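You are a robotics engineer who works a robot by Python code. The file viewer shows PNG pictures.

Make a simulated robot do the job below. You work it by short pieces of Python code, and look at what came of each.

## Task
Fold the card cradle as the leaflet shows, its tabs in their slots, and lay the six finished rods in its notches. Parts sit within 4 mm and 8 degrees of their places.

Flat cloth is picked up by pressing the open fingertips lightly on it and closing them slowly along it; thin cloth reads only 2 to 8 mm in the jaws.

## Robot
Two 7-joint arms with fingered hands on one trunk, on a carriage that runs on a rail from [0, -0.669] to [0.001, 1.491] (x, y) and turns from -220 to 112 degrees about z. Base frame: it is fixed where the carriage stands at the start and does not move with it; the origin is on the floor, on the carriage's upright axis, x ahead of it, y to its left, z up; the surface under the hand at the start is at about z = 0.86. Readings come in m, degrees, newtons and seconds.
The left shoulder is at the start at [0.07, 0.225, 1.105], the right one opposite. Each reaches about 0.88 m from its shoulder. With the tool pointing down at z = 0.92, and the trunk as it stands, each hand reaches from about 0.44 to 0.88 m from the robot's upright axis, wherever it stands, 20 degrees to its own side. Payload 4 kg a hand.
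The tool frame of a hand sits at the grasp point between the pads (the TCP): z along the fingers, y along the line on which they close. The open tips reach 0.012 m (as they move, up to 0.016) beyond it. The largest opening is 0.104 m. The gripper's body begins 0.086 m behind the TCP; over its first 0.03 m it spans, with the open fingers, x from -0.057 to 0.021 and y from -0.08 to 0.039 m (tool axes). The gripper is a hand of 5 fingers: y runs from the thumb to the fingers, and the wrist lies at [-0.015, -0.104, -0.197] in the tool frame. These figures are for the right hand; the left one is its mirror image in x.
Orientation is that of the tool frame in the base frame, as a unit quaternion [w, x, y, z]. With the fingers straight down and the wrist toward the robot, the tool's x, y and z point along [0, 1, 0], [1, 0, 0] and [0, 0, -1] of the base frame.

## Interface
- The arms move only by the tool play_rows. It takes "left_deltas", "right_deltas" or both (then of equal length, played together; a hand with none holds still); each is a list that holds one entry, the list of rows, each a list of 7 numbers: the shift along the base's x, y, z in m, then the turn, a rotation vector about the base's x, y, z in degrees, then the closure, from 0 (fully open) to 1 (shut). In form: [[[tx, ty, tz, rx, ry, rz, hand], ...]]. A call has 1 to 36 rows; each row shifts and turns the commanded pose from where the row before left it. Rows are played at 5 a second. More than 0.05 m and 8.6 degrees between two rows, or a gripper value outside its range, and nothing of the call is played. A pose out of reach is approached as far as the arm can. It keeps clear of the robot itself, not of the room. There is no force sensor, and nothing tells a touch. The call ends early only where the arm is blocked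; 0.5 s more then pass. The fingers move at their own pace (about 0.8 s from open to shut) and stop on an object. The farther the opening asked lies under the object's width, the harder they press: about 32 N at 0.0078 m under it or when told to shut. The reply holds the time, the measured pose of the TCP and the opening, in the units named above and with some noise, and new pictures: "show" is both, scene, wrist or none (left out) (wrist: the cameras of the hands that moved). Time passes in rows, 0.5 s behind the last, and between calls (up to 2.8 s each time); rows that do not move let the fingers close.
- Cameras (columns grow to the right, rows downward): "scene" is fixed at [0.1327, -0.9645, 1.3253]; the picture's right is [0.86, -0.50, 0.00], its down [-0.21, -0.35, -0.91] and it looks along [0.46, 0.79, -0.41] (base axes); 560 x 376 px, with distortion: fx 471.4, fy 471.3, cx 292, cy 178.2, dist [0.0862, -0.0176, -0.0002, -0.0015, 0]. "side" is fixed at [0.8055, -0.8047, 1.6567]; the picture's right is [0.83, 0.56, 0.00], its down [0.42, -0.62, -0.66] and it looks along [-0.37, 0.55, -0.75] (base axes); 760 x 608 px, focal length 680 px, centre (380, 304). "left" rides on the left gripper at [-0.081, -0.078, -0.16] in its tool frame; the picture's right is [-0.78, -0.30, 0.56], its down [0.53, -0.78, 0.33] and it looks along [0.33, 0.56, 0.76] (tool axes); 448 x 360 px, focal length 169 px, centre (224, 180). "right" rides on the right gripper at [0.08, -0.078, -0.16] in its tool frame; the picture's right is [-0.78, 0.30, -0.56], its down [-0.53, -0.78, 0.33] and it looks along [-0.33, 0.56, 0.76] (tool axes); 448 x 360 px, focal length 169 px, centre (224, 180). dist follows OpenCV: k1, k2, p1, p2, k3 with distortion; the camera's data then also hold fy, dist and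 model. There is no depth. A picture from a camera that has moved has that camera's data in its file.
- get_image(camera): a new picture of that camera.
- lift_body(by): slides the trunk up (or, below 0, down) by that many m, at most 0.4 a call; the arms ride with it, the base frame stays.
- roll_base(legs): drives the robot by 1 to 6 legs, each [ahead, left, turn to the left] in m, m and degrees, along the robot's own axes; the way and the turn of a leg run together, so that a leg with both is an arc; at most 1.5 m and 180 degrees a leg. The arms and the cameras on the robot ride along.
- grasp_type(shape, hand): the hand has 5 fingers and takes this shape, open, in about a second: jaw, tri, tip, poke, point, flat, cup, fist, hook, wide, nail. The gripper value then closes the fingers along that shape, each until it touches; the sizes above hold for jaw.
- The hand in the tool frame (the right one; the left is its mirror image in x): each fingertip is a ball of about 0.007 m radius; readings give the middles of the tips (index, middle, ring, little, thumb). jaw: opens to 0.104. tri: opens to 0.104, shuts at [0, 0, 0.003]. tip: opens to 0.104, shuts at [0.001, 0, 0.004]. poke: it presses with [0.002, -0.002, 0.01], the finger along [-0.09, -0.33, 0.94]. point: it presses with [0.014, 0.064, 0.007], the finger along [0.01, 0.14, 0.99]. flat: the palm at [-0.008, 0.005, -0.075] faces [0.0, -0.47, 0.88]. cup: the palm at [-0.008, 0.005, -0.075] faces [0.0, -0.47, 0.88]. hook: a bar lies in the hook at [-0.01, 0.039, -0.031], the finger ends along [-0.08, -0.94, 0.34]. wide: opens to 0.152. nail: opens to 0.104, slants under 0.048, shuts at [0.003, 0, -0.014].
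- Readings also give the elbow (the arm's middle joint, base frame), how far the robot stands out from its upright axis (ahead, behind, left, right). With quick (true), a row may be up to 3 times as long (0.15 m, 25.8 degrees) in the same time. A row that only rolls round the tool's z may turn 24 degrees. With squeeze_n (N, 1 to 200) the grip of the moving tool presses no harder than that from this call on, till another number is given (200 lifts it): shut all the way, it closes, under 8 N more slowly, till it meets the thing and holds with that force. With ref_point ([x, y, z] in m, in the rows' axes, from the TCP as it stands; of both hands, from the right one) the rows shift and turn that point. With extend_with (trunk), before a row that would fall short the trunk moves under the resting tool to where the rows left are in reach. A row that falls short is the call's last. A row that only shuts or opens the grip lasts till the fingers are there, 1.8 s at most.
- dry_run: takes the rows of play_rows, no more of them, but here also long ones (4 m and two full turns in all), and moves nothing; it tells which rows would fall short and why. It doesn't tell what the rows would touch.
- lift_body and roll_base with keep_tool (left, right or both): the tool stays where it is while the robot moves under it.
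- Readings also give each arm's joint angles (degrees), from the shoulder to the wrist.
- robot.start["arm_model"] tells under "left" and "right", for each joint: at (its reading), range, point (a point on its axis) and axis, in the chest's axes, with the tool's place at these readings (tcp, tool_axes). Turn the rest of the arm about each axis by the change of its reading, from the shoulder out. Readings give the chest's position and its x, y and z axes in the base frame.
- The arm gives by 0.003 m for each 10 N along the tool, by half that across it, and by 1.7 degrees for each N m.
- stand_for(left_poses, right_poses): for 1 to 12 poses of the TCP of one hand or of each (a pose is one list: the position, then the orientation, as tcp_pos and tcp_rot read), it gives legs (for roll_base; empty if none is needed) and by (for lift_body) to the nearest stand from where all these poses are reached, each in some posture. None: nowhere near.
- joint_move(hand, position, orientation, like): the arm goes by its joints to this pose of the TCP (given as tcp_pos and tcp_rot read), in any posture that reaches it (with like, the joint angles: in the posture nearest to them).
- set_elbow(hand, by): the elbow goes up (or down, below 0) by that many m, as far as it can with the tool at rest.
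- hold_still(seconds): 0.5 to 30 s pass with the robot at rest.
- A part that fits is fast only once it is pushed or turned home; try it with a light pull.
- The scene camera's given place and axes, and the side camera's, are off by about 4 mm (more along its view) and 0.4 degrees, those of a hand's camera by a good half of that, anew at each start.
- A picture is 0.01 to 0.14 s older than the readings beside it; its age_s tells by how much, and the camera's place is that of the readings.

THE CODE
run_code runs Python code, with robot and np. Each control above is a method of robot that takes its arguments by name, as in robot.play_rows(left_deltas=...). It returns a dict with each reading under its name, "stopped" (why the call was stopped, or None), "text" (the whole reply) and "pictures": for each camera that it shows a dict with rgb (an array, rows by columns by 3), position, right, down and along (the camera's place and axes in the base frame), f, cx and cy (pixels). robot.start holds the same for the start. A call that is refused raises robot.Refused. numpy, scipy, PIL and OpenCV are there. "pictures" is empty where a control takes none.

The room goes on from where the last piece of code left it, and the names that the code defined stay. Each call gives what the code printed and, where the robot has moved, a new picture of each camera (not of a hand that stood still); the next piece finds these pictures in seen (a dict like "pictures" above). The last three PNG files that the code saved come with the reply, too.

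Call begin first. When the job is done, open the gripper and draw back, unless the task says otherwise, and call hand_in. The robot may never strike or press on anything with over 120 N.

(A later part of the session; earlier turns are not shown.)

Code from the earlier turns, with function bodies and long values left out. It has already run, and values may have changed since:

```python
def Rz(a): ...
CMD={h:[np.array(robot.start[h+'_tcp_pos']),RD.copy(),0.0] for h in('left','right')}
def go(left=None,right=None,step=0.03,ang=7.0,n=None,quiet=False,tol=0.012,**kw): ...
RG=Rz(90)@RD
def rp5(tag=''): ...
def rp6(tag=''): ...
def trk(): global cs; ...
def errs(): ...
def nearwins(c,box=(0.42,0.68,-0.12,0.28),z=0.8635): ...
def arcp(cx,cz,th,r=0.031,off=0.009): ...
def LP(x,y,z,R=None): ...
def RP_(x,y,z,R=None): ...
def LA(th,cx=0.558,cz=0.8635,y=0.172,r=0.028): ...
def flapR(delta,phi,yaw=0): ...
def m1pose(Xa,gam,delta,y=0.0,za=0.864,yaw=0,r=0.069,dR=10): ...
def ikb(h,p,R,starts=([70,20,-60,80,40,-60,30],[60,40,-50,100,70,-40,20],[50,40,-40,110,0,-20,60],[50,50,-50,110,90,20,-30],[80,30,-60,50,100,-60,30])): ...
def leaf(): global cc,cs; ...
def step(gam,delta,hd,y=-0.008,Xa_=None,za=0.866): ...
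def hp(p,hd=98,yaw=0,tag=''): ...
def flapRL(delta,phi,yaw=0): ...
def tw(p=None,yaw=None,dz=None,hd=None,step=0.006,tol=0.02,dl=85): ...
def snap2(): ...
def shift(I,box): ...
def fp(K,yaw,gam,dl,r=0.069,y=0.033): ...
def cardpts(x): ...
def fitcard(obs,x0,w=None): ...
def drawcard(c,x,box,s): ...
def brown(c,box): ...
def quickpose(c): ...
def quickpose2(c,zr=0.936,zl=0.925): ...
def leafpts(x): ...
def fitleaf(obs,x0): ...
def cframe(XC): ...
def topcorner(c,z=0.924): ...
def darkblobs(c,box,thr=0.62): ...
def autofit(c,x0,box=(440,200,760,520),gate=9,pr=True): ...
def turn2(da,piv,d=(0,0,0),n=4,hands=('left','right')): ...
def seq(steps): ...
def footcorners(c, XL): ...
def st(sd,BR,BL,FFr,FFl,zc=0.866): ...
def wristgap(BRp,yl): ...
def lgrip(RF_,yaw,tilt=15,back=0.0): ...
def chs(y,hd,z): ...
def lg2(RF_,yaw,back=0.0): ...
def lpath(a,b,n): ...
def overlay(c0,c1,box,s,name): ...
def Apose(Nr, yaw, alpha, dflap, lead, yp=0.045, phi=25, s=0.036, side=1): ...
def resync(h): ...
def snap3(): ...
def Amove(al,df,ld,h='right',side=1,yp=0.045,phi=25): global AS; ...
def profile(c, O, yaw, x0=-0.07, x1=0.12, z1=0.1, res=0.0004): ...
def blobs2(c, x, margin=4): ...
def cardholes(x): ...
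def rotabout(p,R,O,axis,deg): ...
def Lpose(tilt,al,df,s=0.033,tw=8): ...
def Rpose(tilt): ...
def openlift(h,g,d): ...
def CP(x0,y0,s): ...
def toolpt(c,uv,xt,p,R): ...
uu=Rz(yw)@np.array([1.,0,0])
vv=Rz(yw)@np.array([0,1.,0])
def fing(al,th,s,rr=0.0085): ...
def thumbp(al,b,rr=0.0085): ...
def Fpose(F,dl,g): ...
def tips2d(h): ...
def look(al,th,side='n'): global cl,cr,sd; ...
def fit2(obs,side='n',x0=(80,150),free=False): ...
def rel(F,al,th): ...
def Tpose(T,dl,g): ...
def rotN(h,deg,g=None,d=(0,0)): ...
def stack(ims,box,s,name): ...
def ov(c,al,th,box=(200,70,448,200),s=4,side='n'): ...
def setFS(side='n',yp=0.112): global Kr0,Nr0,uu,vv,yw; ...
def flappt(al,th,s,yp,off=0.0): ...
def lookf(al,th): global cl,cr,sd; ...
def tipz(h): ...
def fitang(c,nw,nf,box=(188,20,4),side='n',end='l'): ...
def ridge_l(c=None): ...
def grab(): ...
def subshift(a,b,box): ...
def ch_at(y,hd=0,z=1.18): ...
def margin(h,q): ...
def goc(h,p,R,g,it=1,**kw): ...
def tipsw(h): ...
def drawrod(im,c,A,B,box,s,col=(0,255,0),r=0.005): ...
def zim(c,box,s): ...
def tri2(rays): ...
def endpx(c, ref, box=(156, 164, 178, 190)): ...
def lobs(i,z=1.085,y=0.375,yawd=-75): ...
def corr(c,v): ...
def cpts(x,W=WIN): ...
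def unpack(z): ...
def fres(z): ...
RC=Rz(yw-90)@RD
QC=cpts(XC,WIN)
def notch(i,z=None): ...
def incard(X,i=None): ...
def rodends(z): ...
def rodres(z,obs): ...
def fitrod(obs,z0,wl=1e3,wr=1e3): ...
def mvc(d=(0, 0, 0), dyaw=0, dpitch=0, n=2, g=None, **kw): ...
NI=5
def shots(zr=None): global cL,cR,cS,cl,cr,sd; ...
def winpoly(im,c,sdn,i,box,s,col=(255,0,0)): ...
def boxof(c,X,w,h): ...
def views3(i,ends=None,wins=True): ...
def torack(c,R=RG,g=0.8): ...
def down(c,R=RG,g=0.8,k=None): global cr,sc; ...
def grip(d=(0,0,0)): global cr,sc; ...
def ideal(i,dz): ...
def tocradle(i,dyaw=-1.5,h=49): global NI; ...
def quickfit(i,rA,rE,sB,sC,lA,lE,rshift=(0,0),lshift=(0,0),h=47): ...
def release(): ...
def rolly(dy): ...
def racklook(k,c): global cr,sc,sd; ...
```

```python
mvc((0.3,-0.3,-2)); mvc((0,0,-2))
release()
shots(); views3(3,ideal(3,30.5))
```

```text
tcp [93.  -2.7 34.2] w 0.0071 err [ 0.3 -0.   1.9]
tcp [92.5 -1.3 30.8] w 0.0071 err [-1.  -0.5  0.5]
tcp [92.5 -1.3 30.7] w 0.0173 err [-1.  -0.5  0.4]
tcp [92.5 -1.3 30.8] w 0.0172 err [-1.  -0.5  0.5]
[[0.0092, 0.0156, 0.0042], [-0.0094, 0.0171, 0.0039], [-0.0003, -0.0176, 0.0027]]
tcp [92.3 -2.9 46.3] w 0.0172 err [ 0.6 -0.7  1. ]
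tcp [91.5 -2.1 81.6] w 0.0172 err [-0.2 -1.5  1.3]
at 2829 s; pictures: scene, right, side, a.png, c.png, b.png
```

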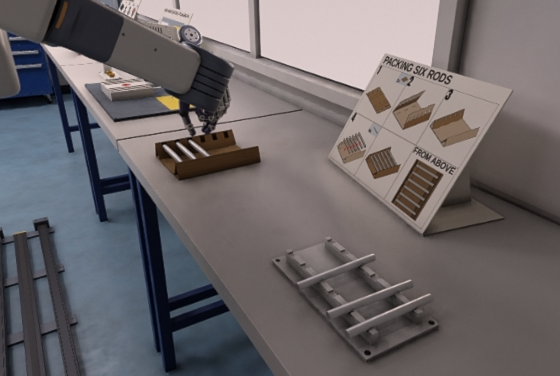

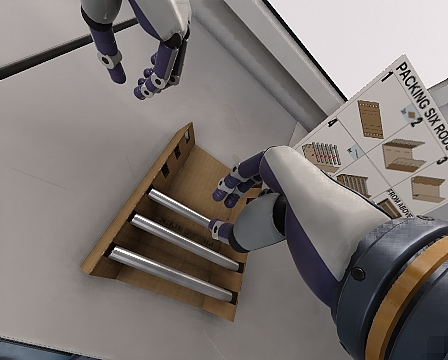

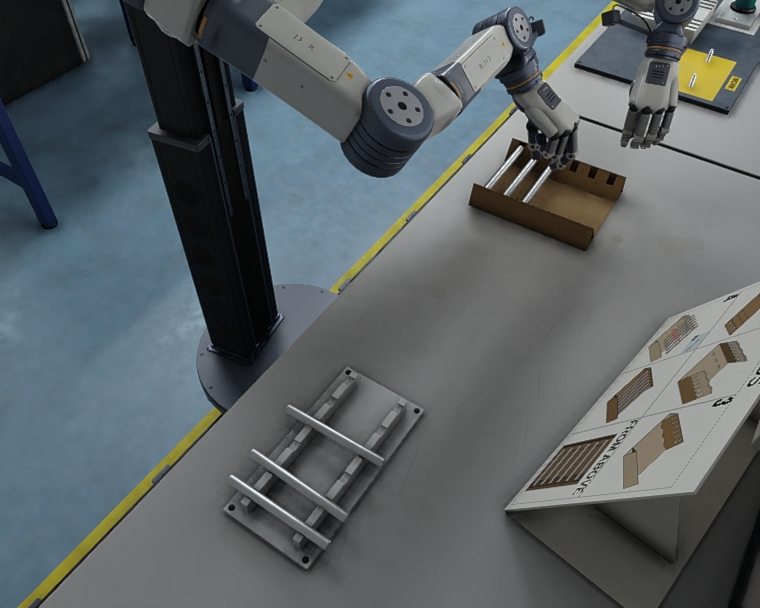

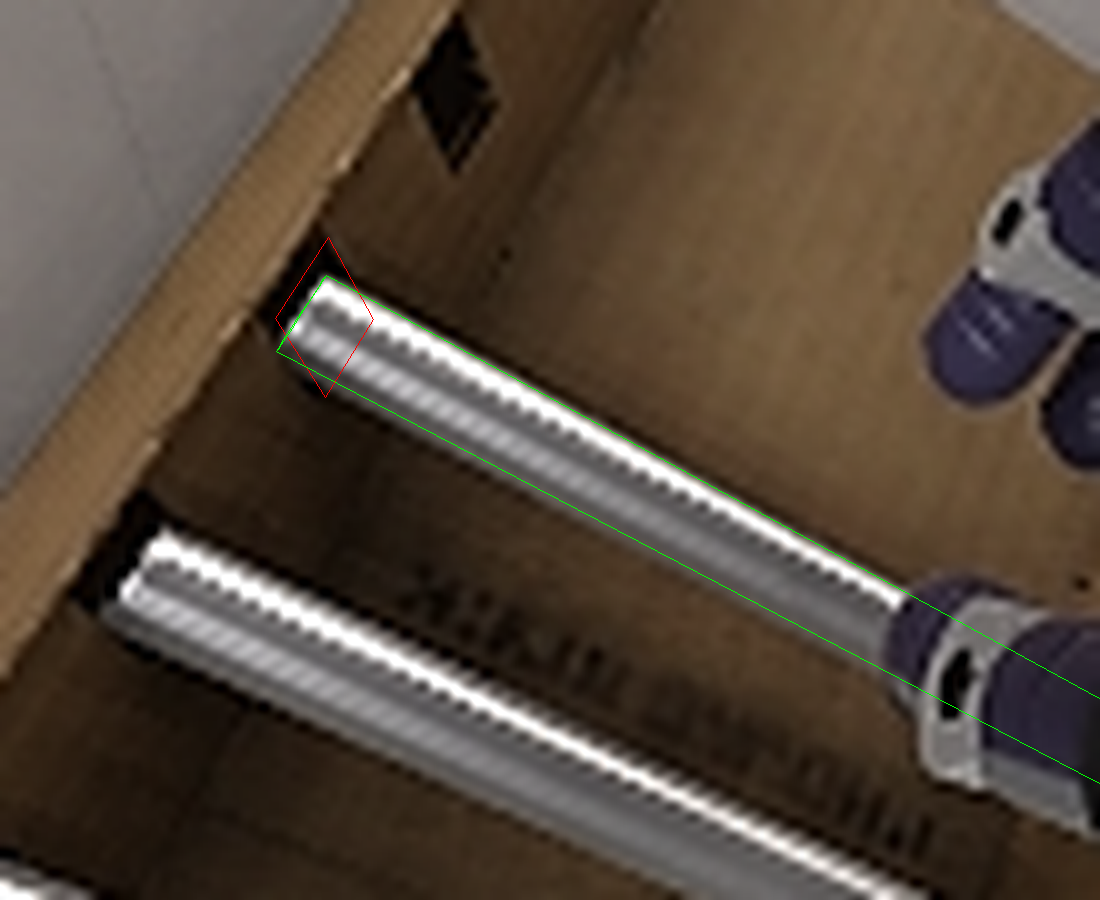

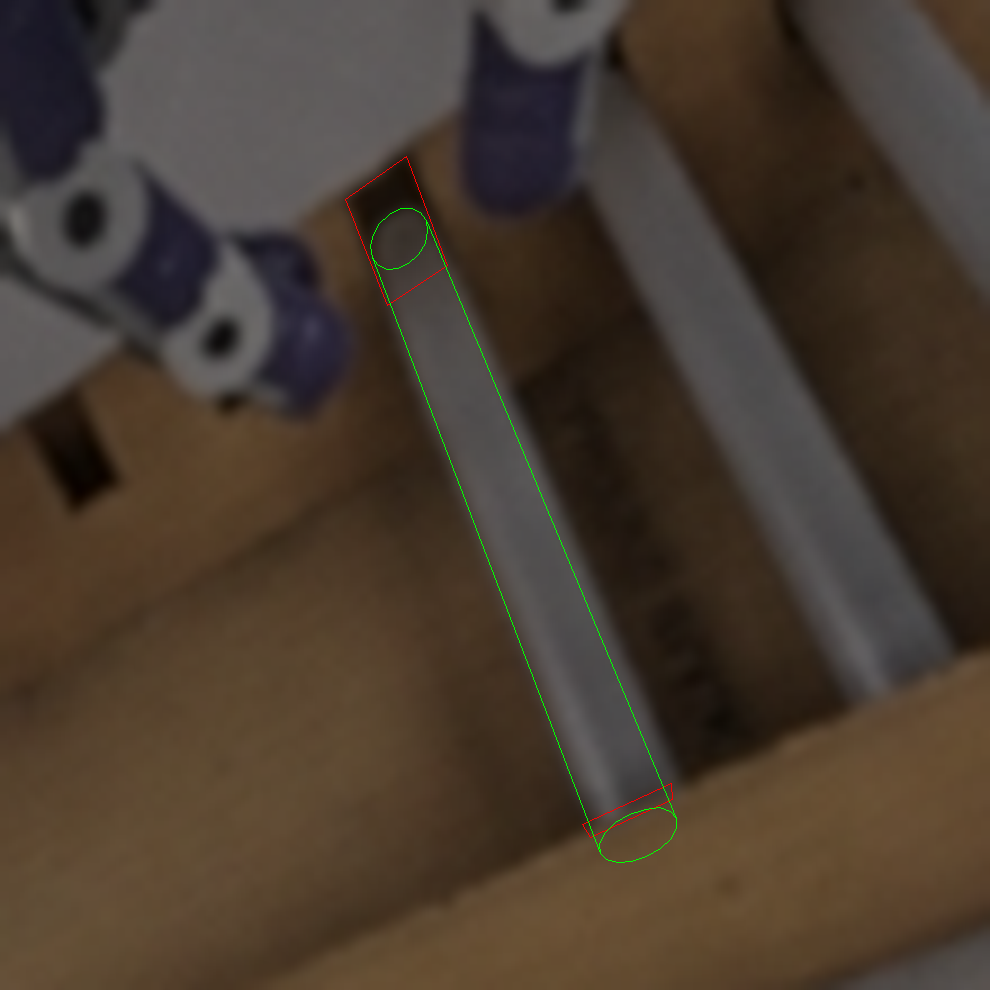

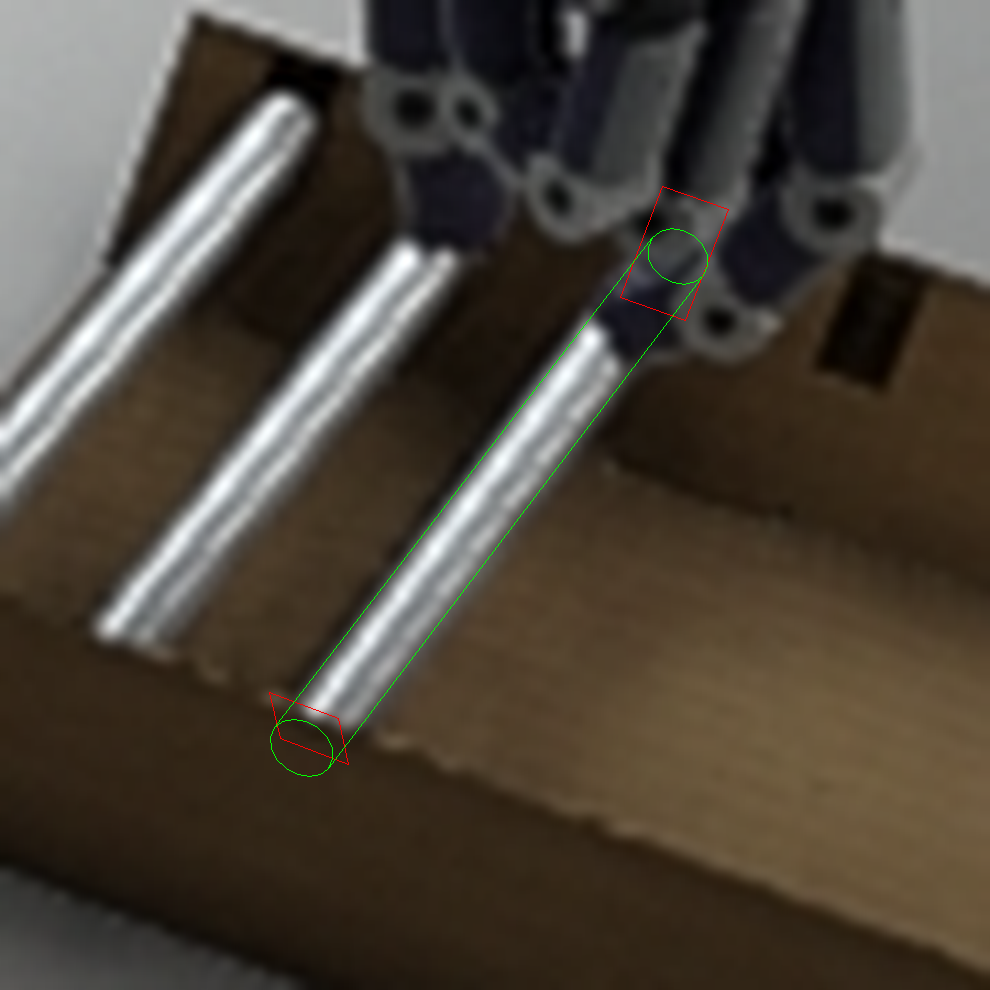

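```python
R3_=Rz(1.8)@RG; C3=(0.5045,-0.4618,0.8878)
torack(C3,R3_); down(C3,R3_,k=3)
```

```text
at [ 0.5051 -0.4627  0.9138] err [ 0.6 -0.9 -0. ] rot err [ 0.  -0.1 -0.2] w 0.0216
at [ 0.5054 -0.462   0.8906] err [ 0.9 -0.2 -0. ] rot err [ 0.  -0.1 -0.2] w 0.0216
[[ 0.4969 -0.4447  0.8875]
 [ 0.5132 -0.4434  0.8871]
 [ 0.5066 -0.4804  0.8875]]
at 2837 s; pictures: scene, right, side, a.png, c.png
```

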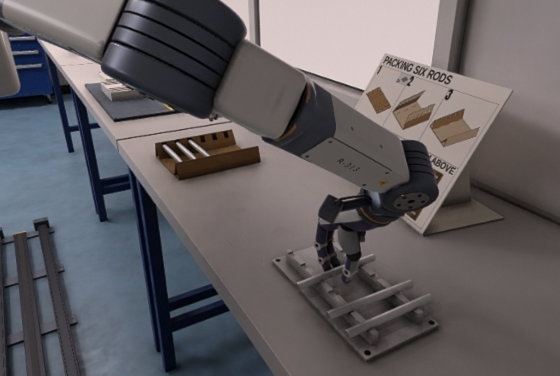

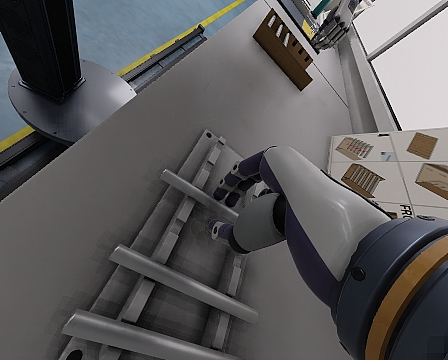

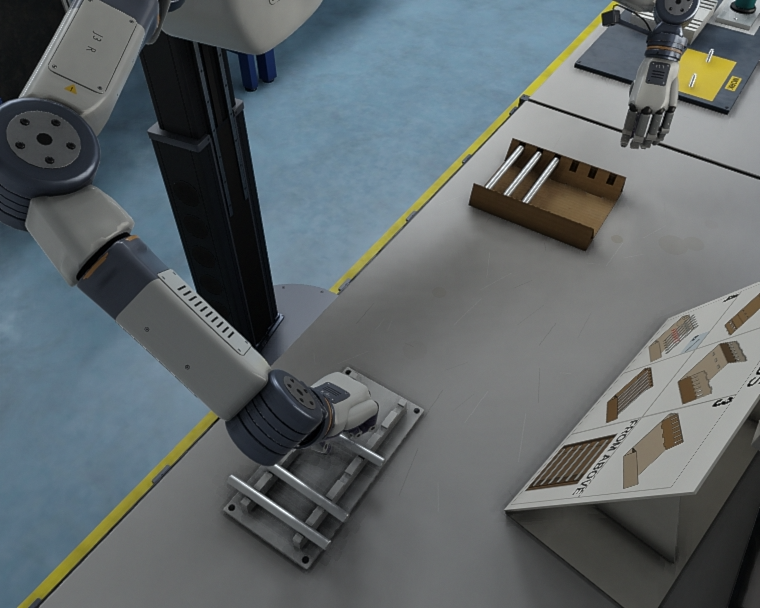

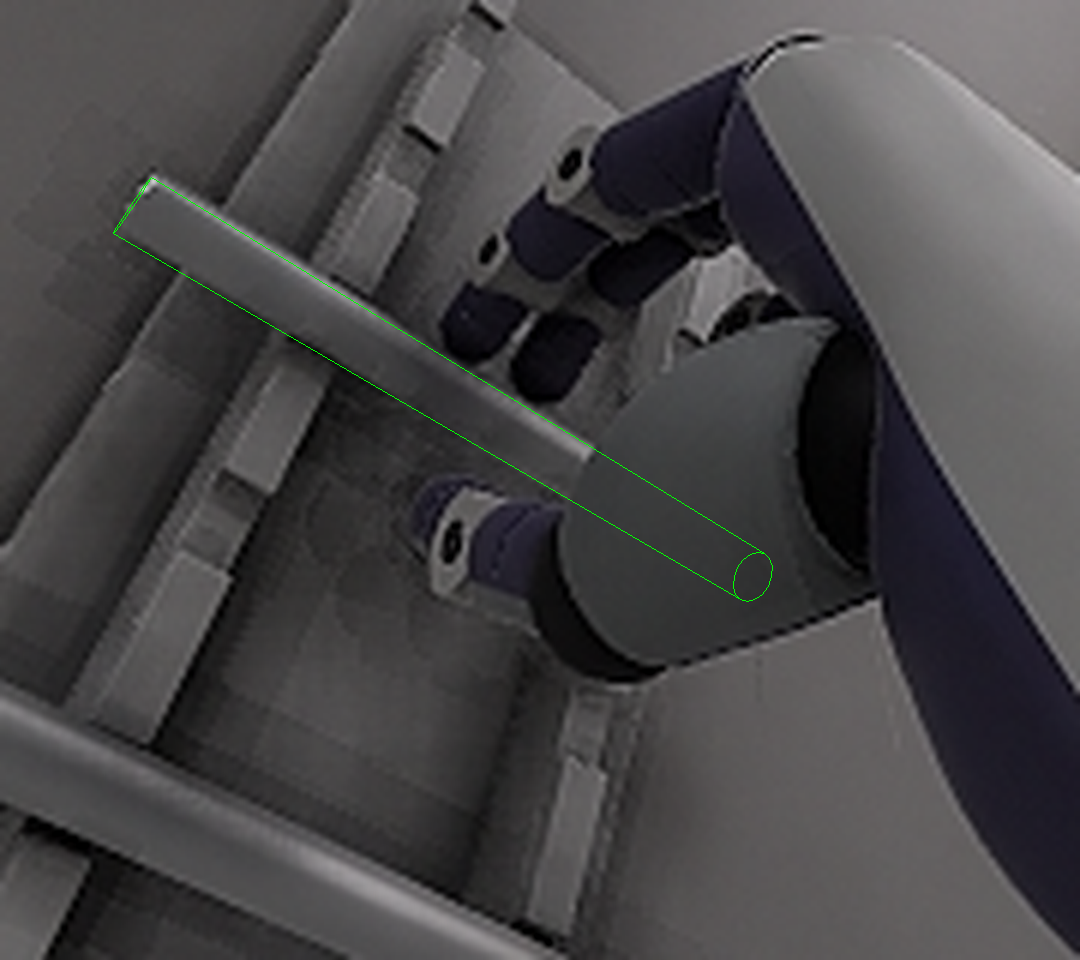

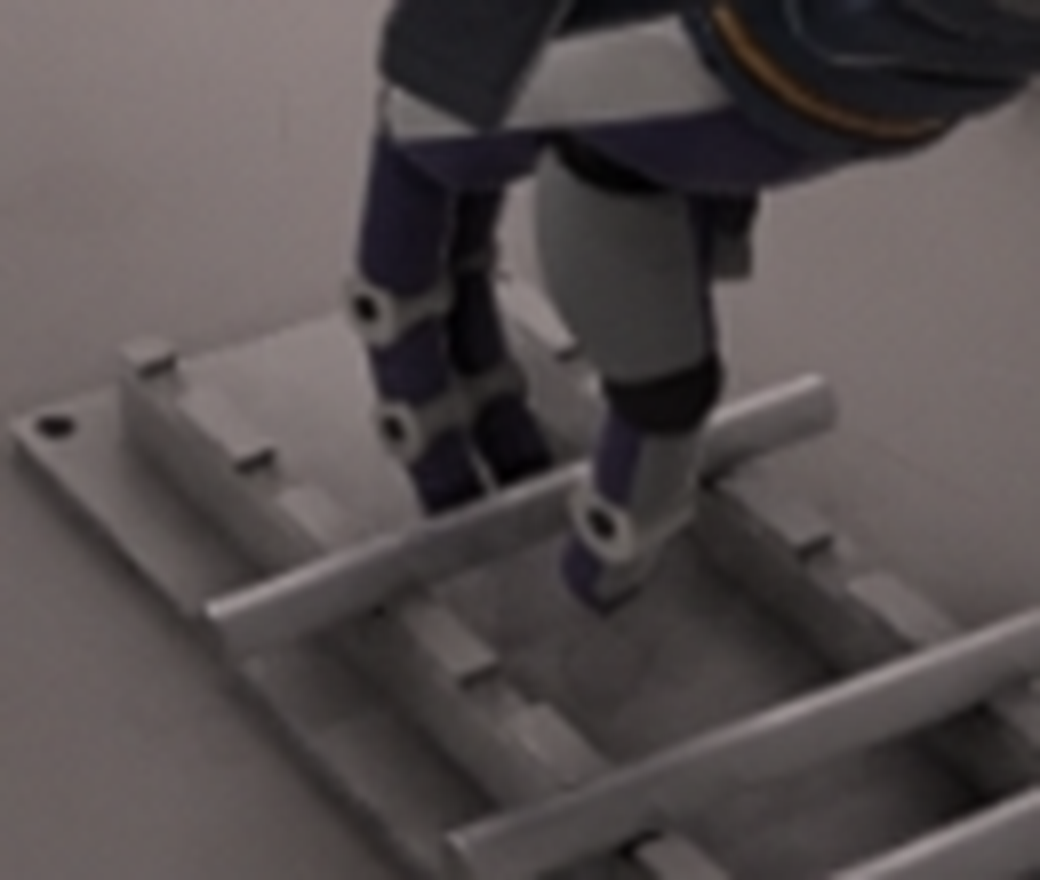

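```python
grip((-0.0005,0,0))
```

```text
0.0084 [[0.008, 0.0136, 0.0039], [-0.0074, 0.0111, 0.0035], [-0.0002, -0.0105, 0.0038]] [array([ 0.7,  0.5, -0.5]), array([ 1.3, -0.5,  1. ])]
0.0078 [[0.0087, 0.011, 0.0039], [-0.0074, 0.0111, 0.0035], [0.0005, -0.0109, 0.003]] [array([ 0.9,  0.1, -0.4]), array([-0.3, -1.1,  2.1])]
at 2841 s; pictures: scene, right, side, a.png, c.png
```

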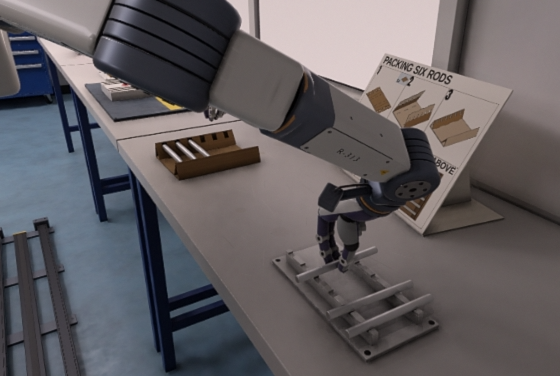

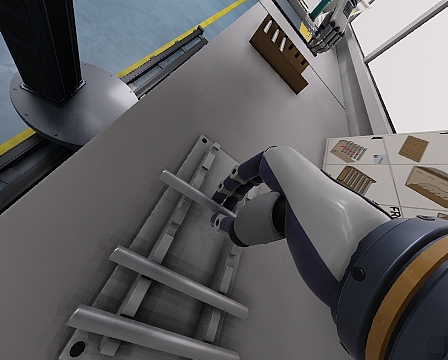

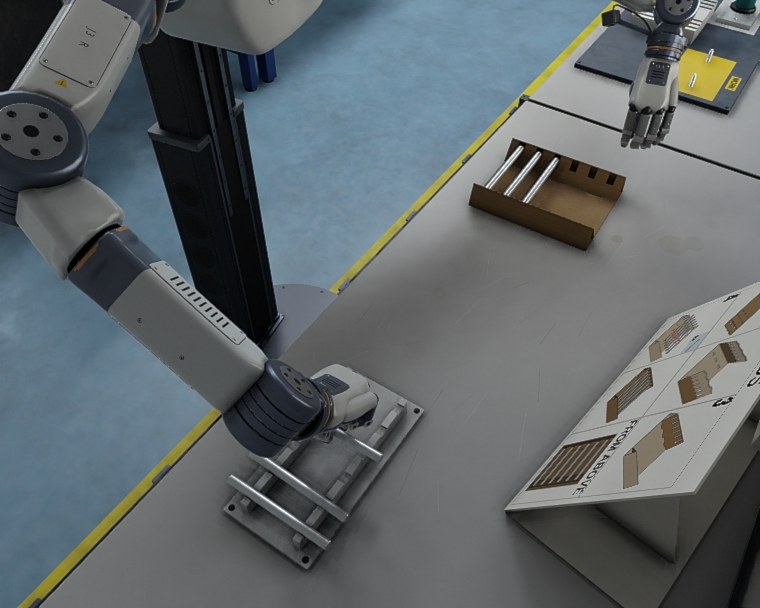

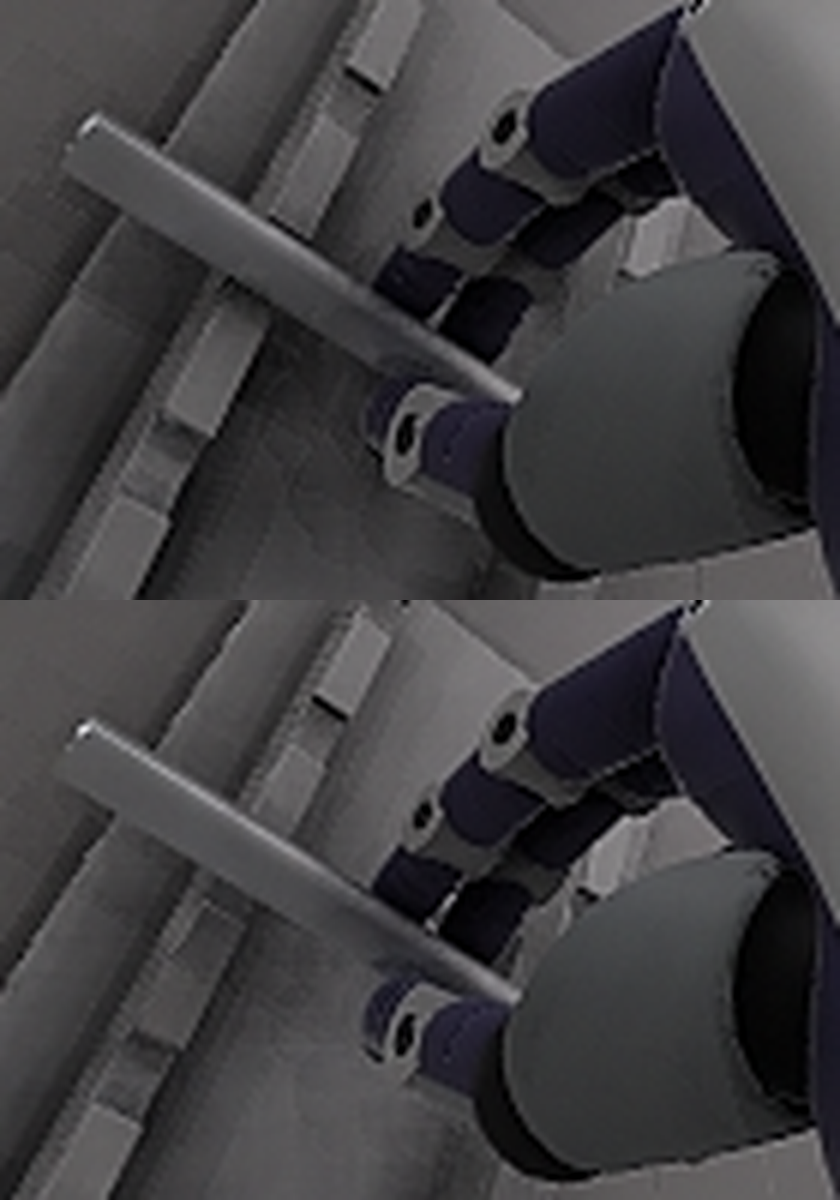

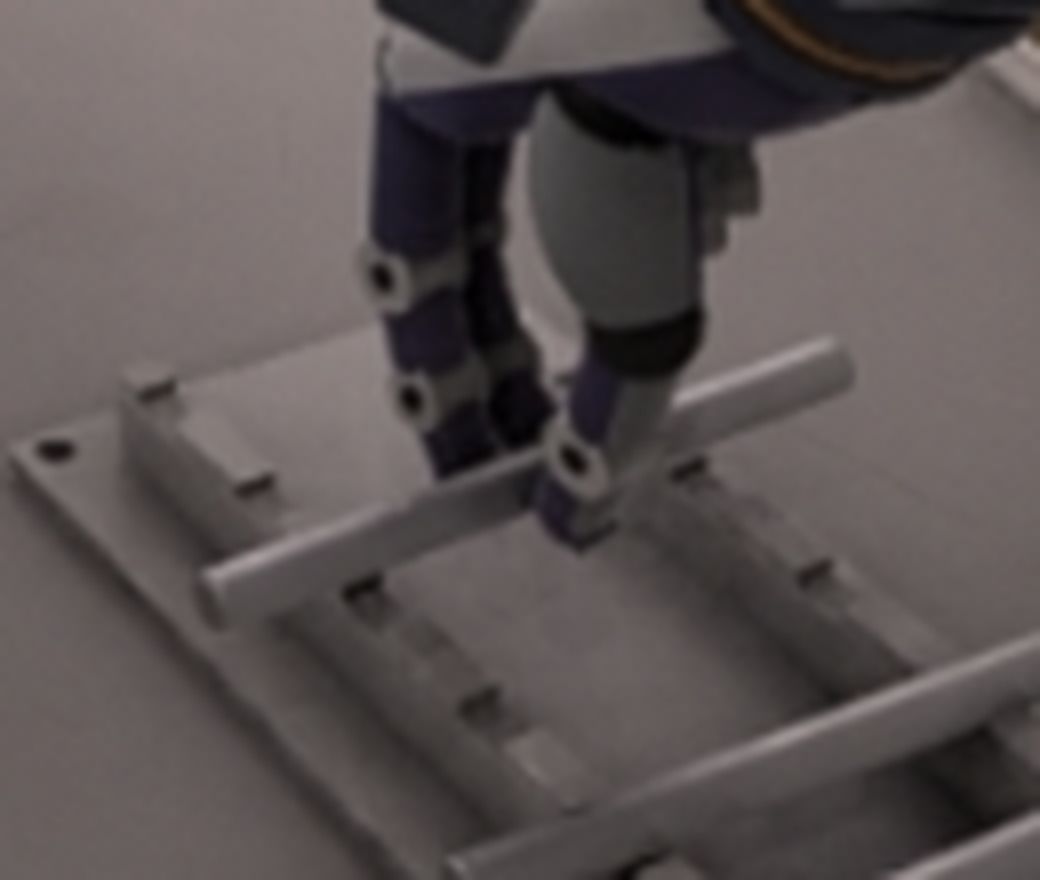

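```python
tocradle(2,dyaw=-0.8)
```

```text
STOPPED time_s: 2847.2
left_tcp_pos: [0.6278, 0.3197, 0.9266]
left_tcp_rot: [-0.002, 0.991, 0.132, 0.0]
left_gripper_width: 0.0107
left_shape: jaw
left_fingertips: [[-0.0055, 0.0121, 0.0043], [0.0111, 0.0123, 0.0042], [0.0277, 0.0125, 0.0005], [0.0425, 0.0143, -0.0119], [0.0, -0.0137, 0.0032]]
left_joint angles: [69.5, 15.3, -60.0, 10.7, 100.2, -78.8, -100.0]
left_elbow: [0.3253, 0.3173, 1.2172]
left hand out of reach, approached as far as the arm can: row 22 (row 22: the arm is stretched; short by 0.004 m and 0.0 degrees)
right_tcp_pos: [0.5279, -0.0979, 0.9616]
right_tcp_rot: [-0.002, 0.68, 0.733, -0.001]
right_gripper_width: 0.0075
right_shape: tri
right_fingertips: [[0.0087, 0.011, 0.0039], [-0.0087, 0.0122, 0.0037], [-0.0254, -0.0047, -0.0667], [-0.037, -0.0056, -0.07], [0.0005, -0.0109, 0.003]]
right_joint angles: [61.1, 45.0, -86.6, 117.1, 27.0, -78.6, 84.5]
right_elbow: [0.3674, -0.4322, 1.2011]
left joints allow a turn about the tool's z of: [0.0, 0.0]
right joints allow a turn about the tool's z of: [100.0, -230.0]
trunk travel left (down, up): [-0.814, 0.126]
robot x, y, heading: [-0.0014, -0.0402, 10.5]
stands out: [0.746, 0.276, 1.747, 0.857]
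chest position: [-0.0004, -0.0426, 1.3227]
chest axes: [[0.9841, 0.1779, -0.0003], [-0.1779, 0.9841, 0.0003], [0.0003, -0.0003, 1.0]]
Traceback (most recent call last):
  File "code447", line 1, in <module>
    tocradle(2,dyaw=-0.8)
    ~~~~~~~~^^^^^^^^^^^^^
  File "code431", line 10, in tocradle
    go(right=((0.53,-0.08,0.96),R,1.0),left=lobs(i),step=0.025,ang=4,quiet=True)
    ~~^^^^^^^^^^^^^^^^^^^^^^^^^^^^^^^^^^^^^^^^^^^^^^^^^^^^^^^^^^^^^^^^^^^^^^^^^^
  File "code11", line 13, in go
    raise RuntimeError('stopped')
RuntimeError: stopped
at 2847 s; pictures: scene, right, left, side
```

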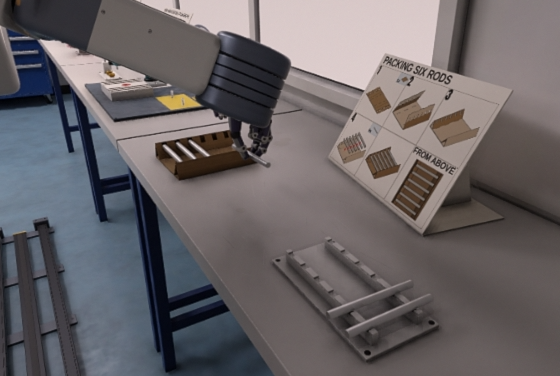

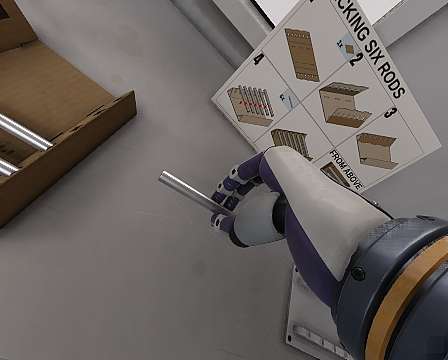

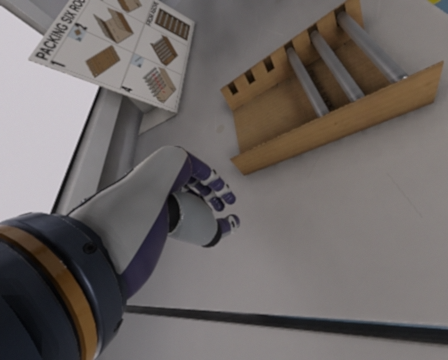

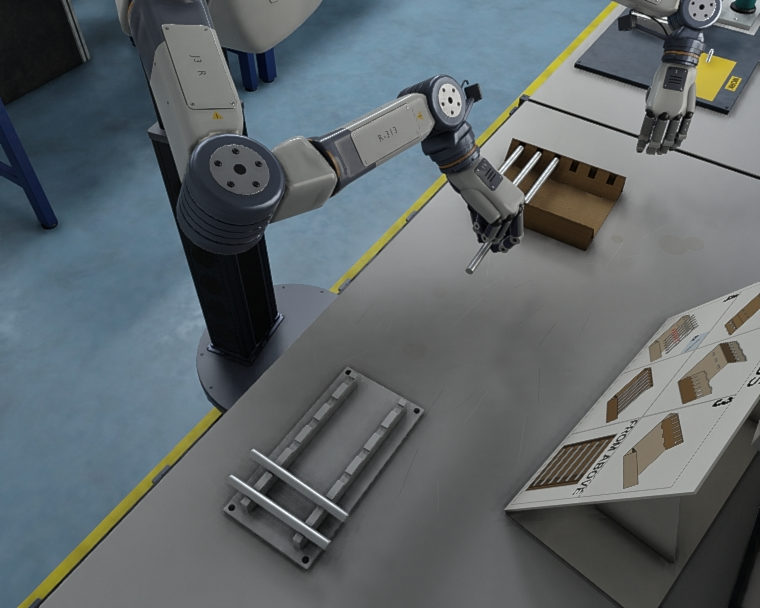

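```python
print(CMD['left'][2],CMD['right'][2])
def tocradle(i,dyaw=-1.0,h=49,left=None,lift=True):
    global NI
    NI=i
    p=CMD['right'][0]; R=Rz(dyaw)@RC
    if lift:
        go(right=((p[0],p[1],0.955),CMD['right'][1],1.0),quiet=True,step=0.012)
    go(right=((0.53,-0.08,0.96),R,1.0),step=0.025,ang=4,quiet=True)
    if left is not None: go(left=left,quiet=True)
    c=notch(i); c[2]=QC['Nr'][2]+0.08
    goc('right',c,R,1.0,step=0.02)
    c[2]=QC['Nr'][2]+h/1000
    goc('right',c+uu*0.001-vv*0.001,R,1.0,step=0.01)
    shots(); views3(i,ideal(i,h-1))
tocradle(2,dyaw=-0.8,lift=False)
```

```text
0.9 1.0
at [0.5392 0.155  0.9418] err [ 0.2 -0.4 -1.2] rot err [-0.3 -0.3  0.2] w 0.0075
at [0.5398 0.1572 0.9124] err [-0.1  0.8  0.4] rot err [-0.4 -0.4  0.2] w 0.0075
at 2853 s; pictures: scene, right, side, a.png, c.png, b.png
```

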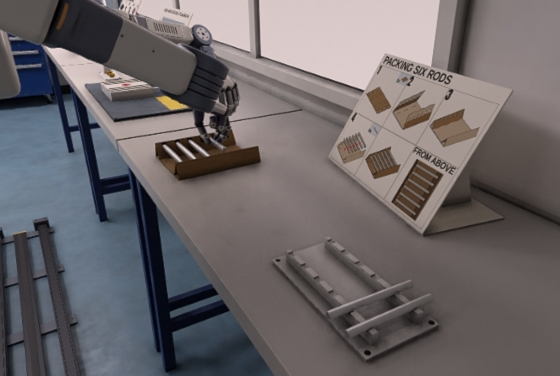

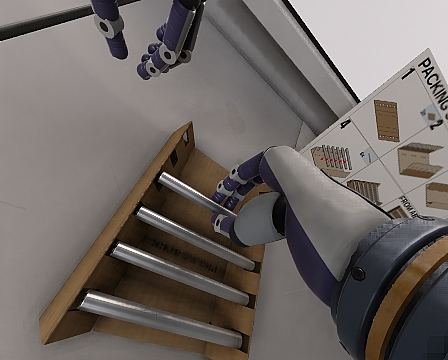

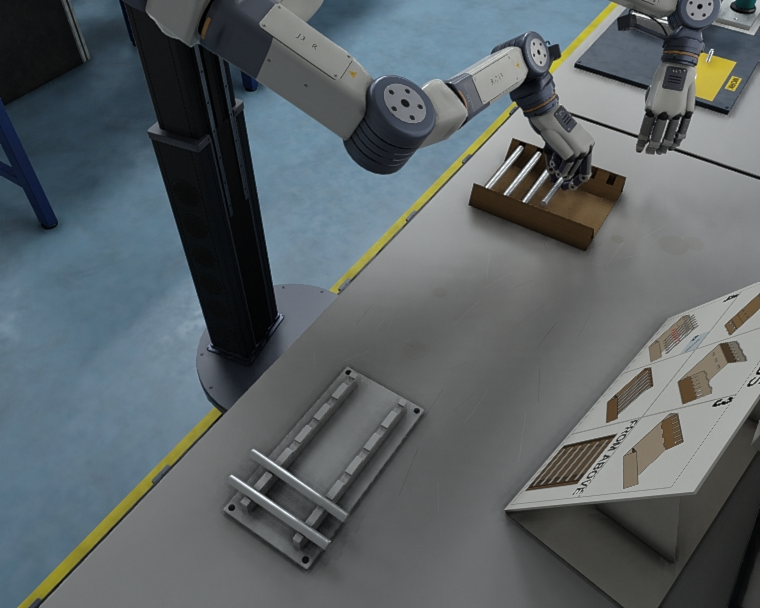

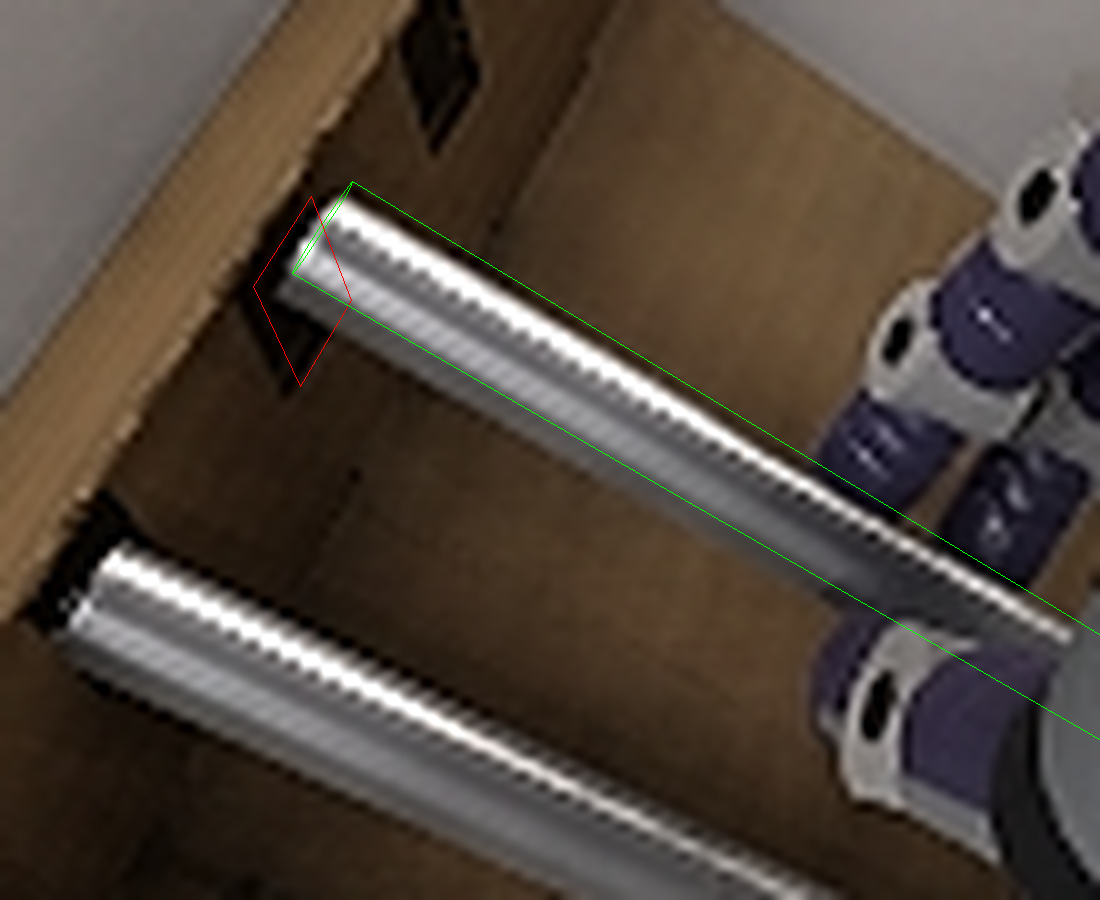

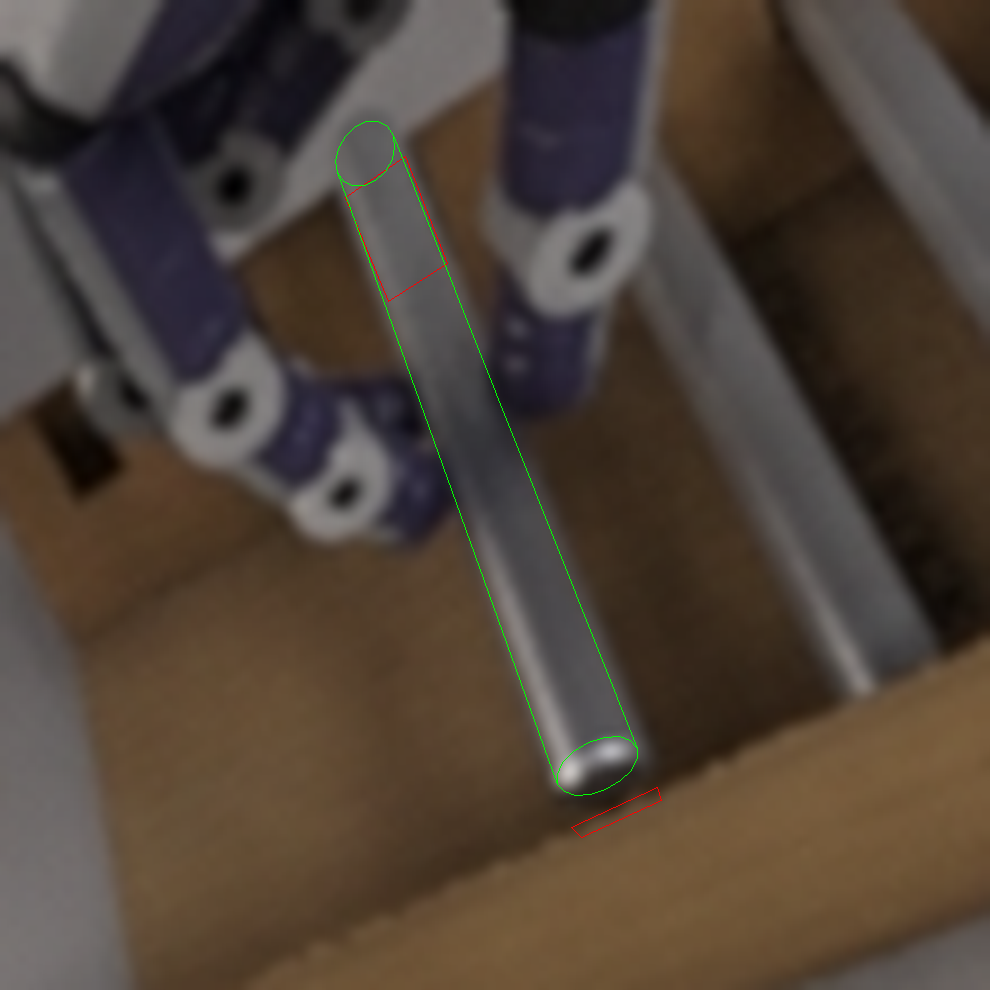

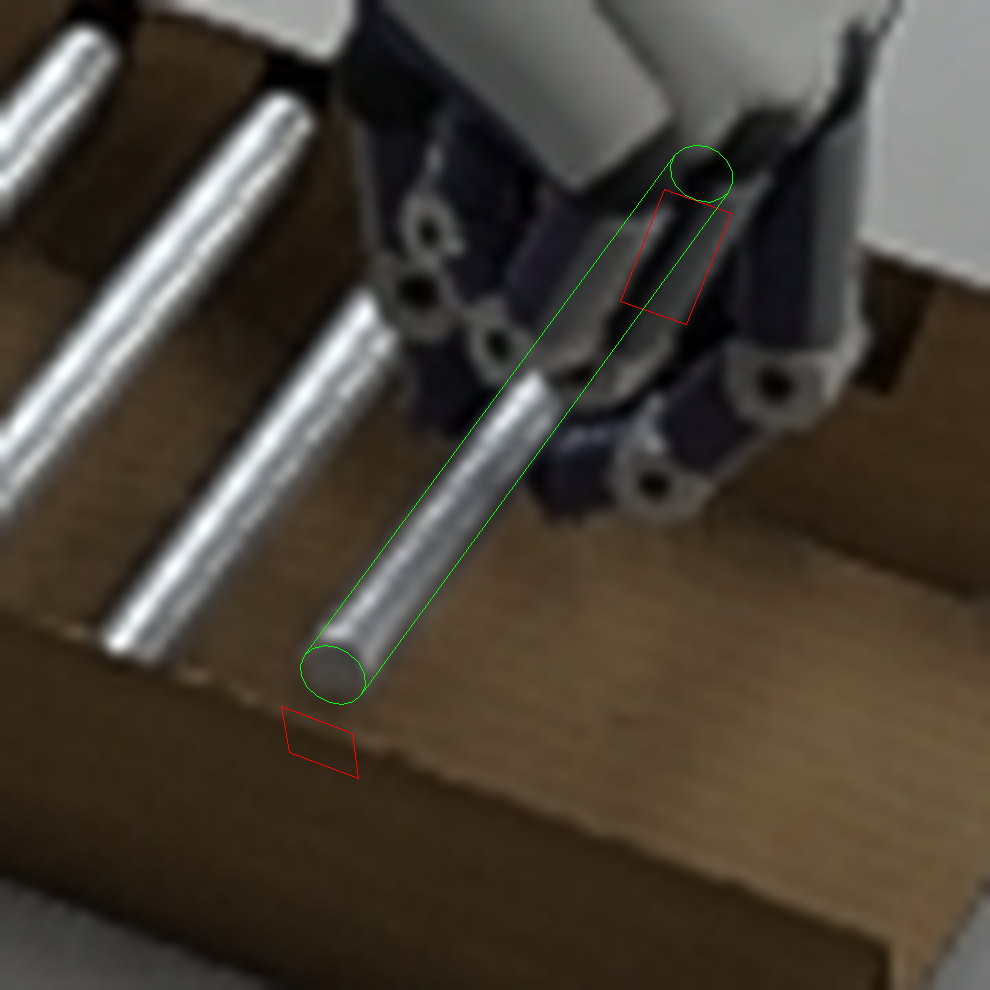

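```python
mvc((-0.3,-0.3,-5)); mvc((0,0,-4)); mvc((0,0,-4))
shots(); views3(2,ideal(2,35))
```

```text
tcp [92.9 -1.3 43.6] w 0.008 err [ 0.5  1.8 -0.2]
tcp [91.4 -0.5 38.8] w 0.0091 err [-0.3  0.3 -1. ]
tcp [92.4 -1.  36.1] w 0.0091 err [0.2 1.3 0.3]
at 2855 s; pictures: scene, right, side, a.png, c.png, b.png
```

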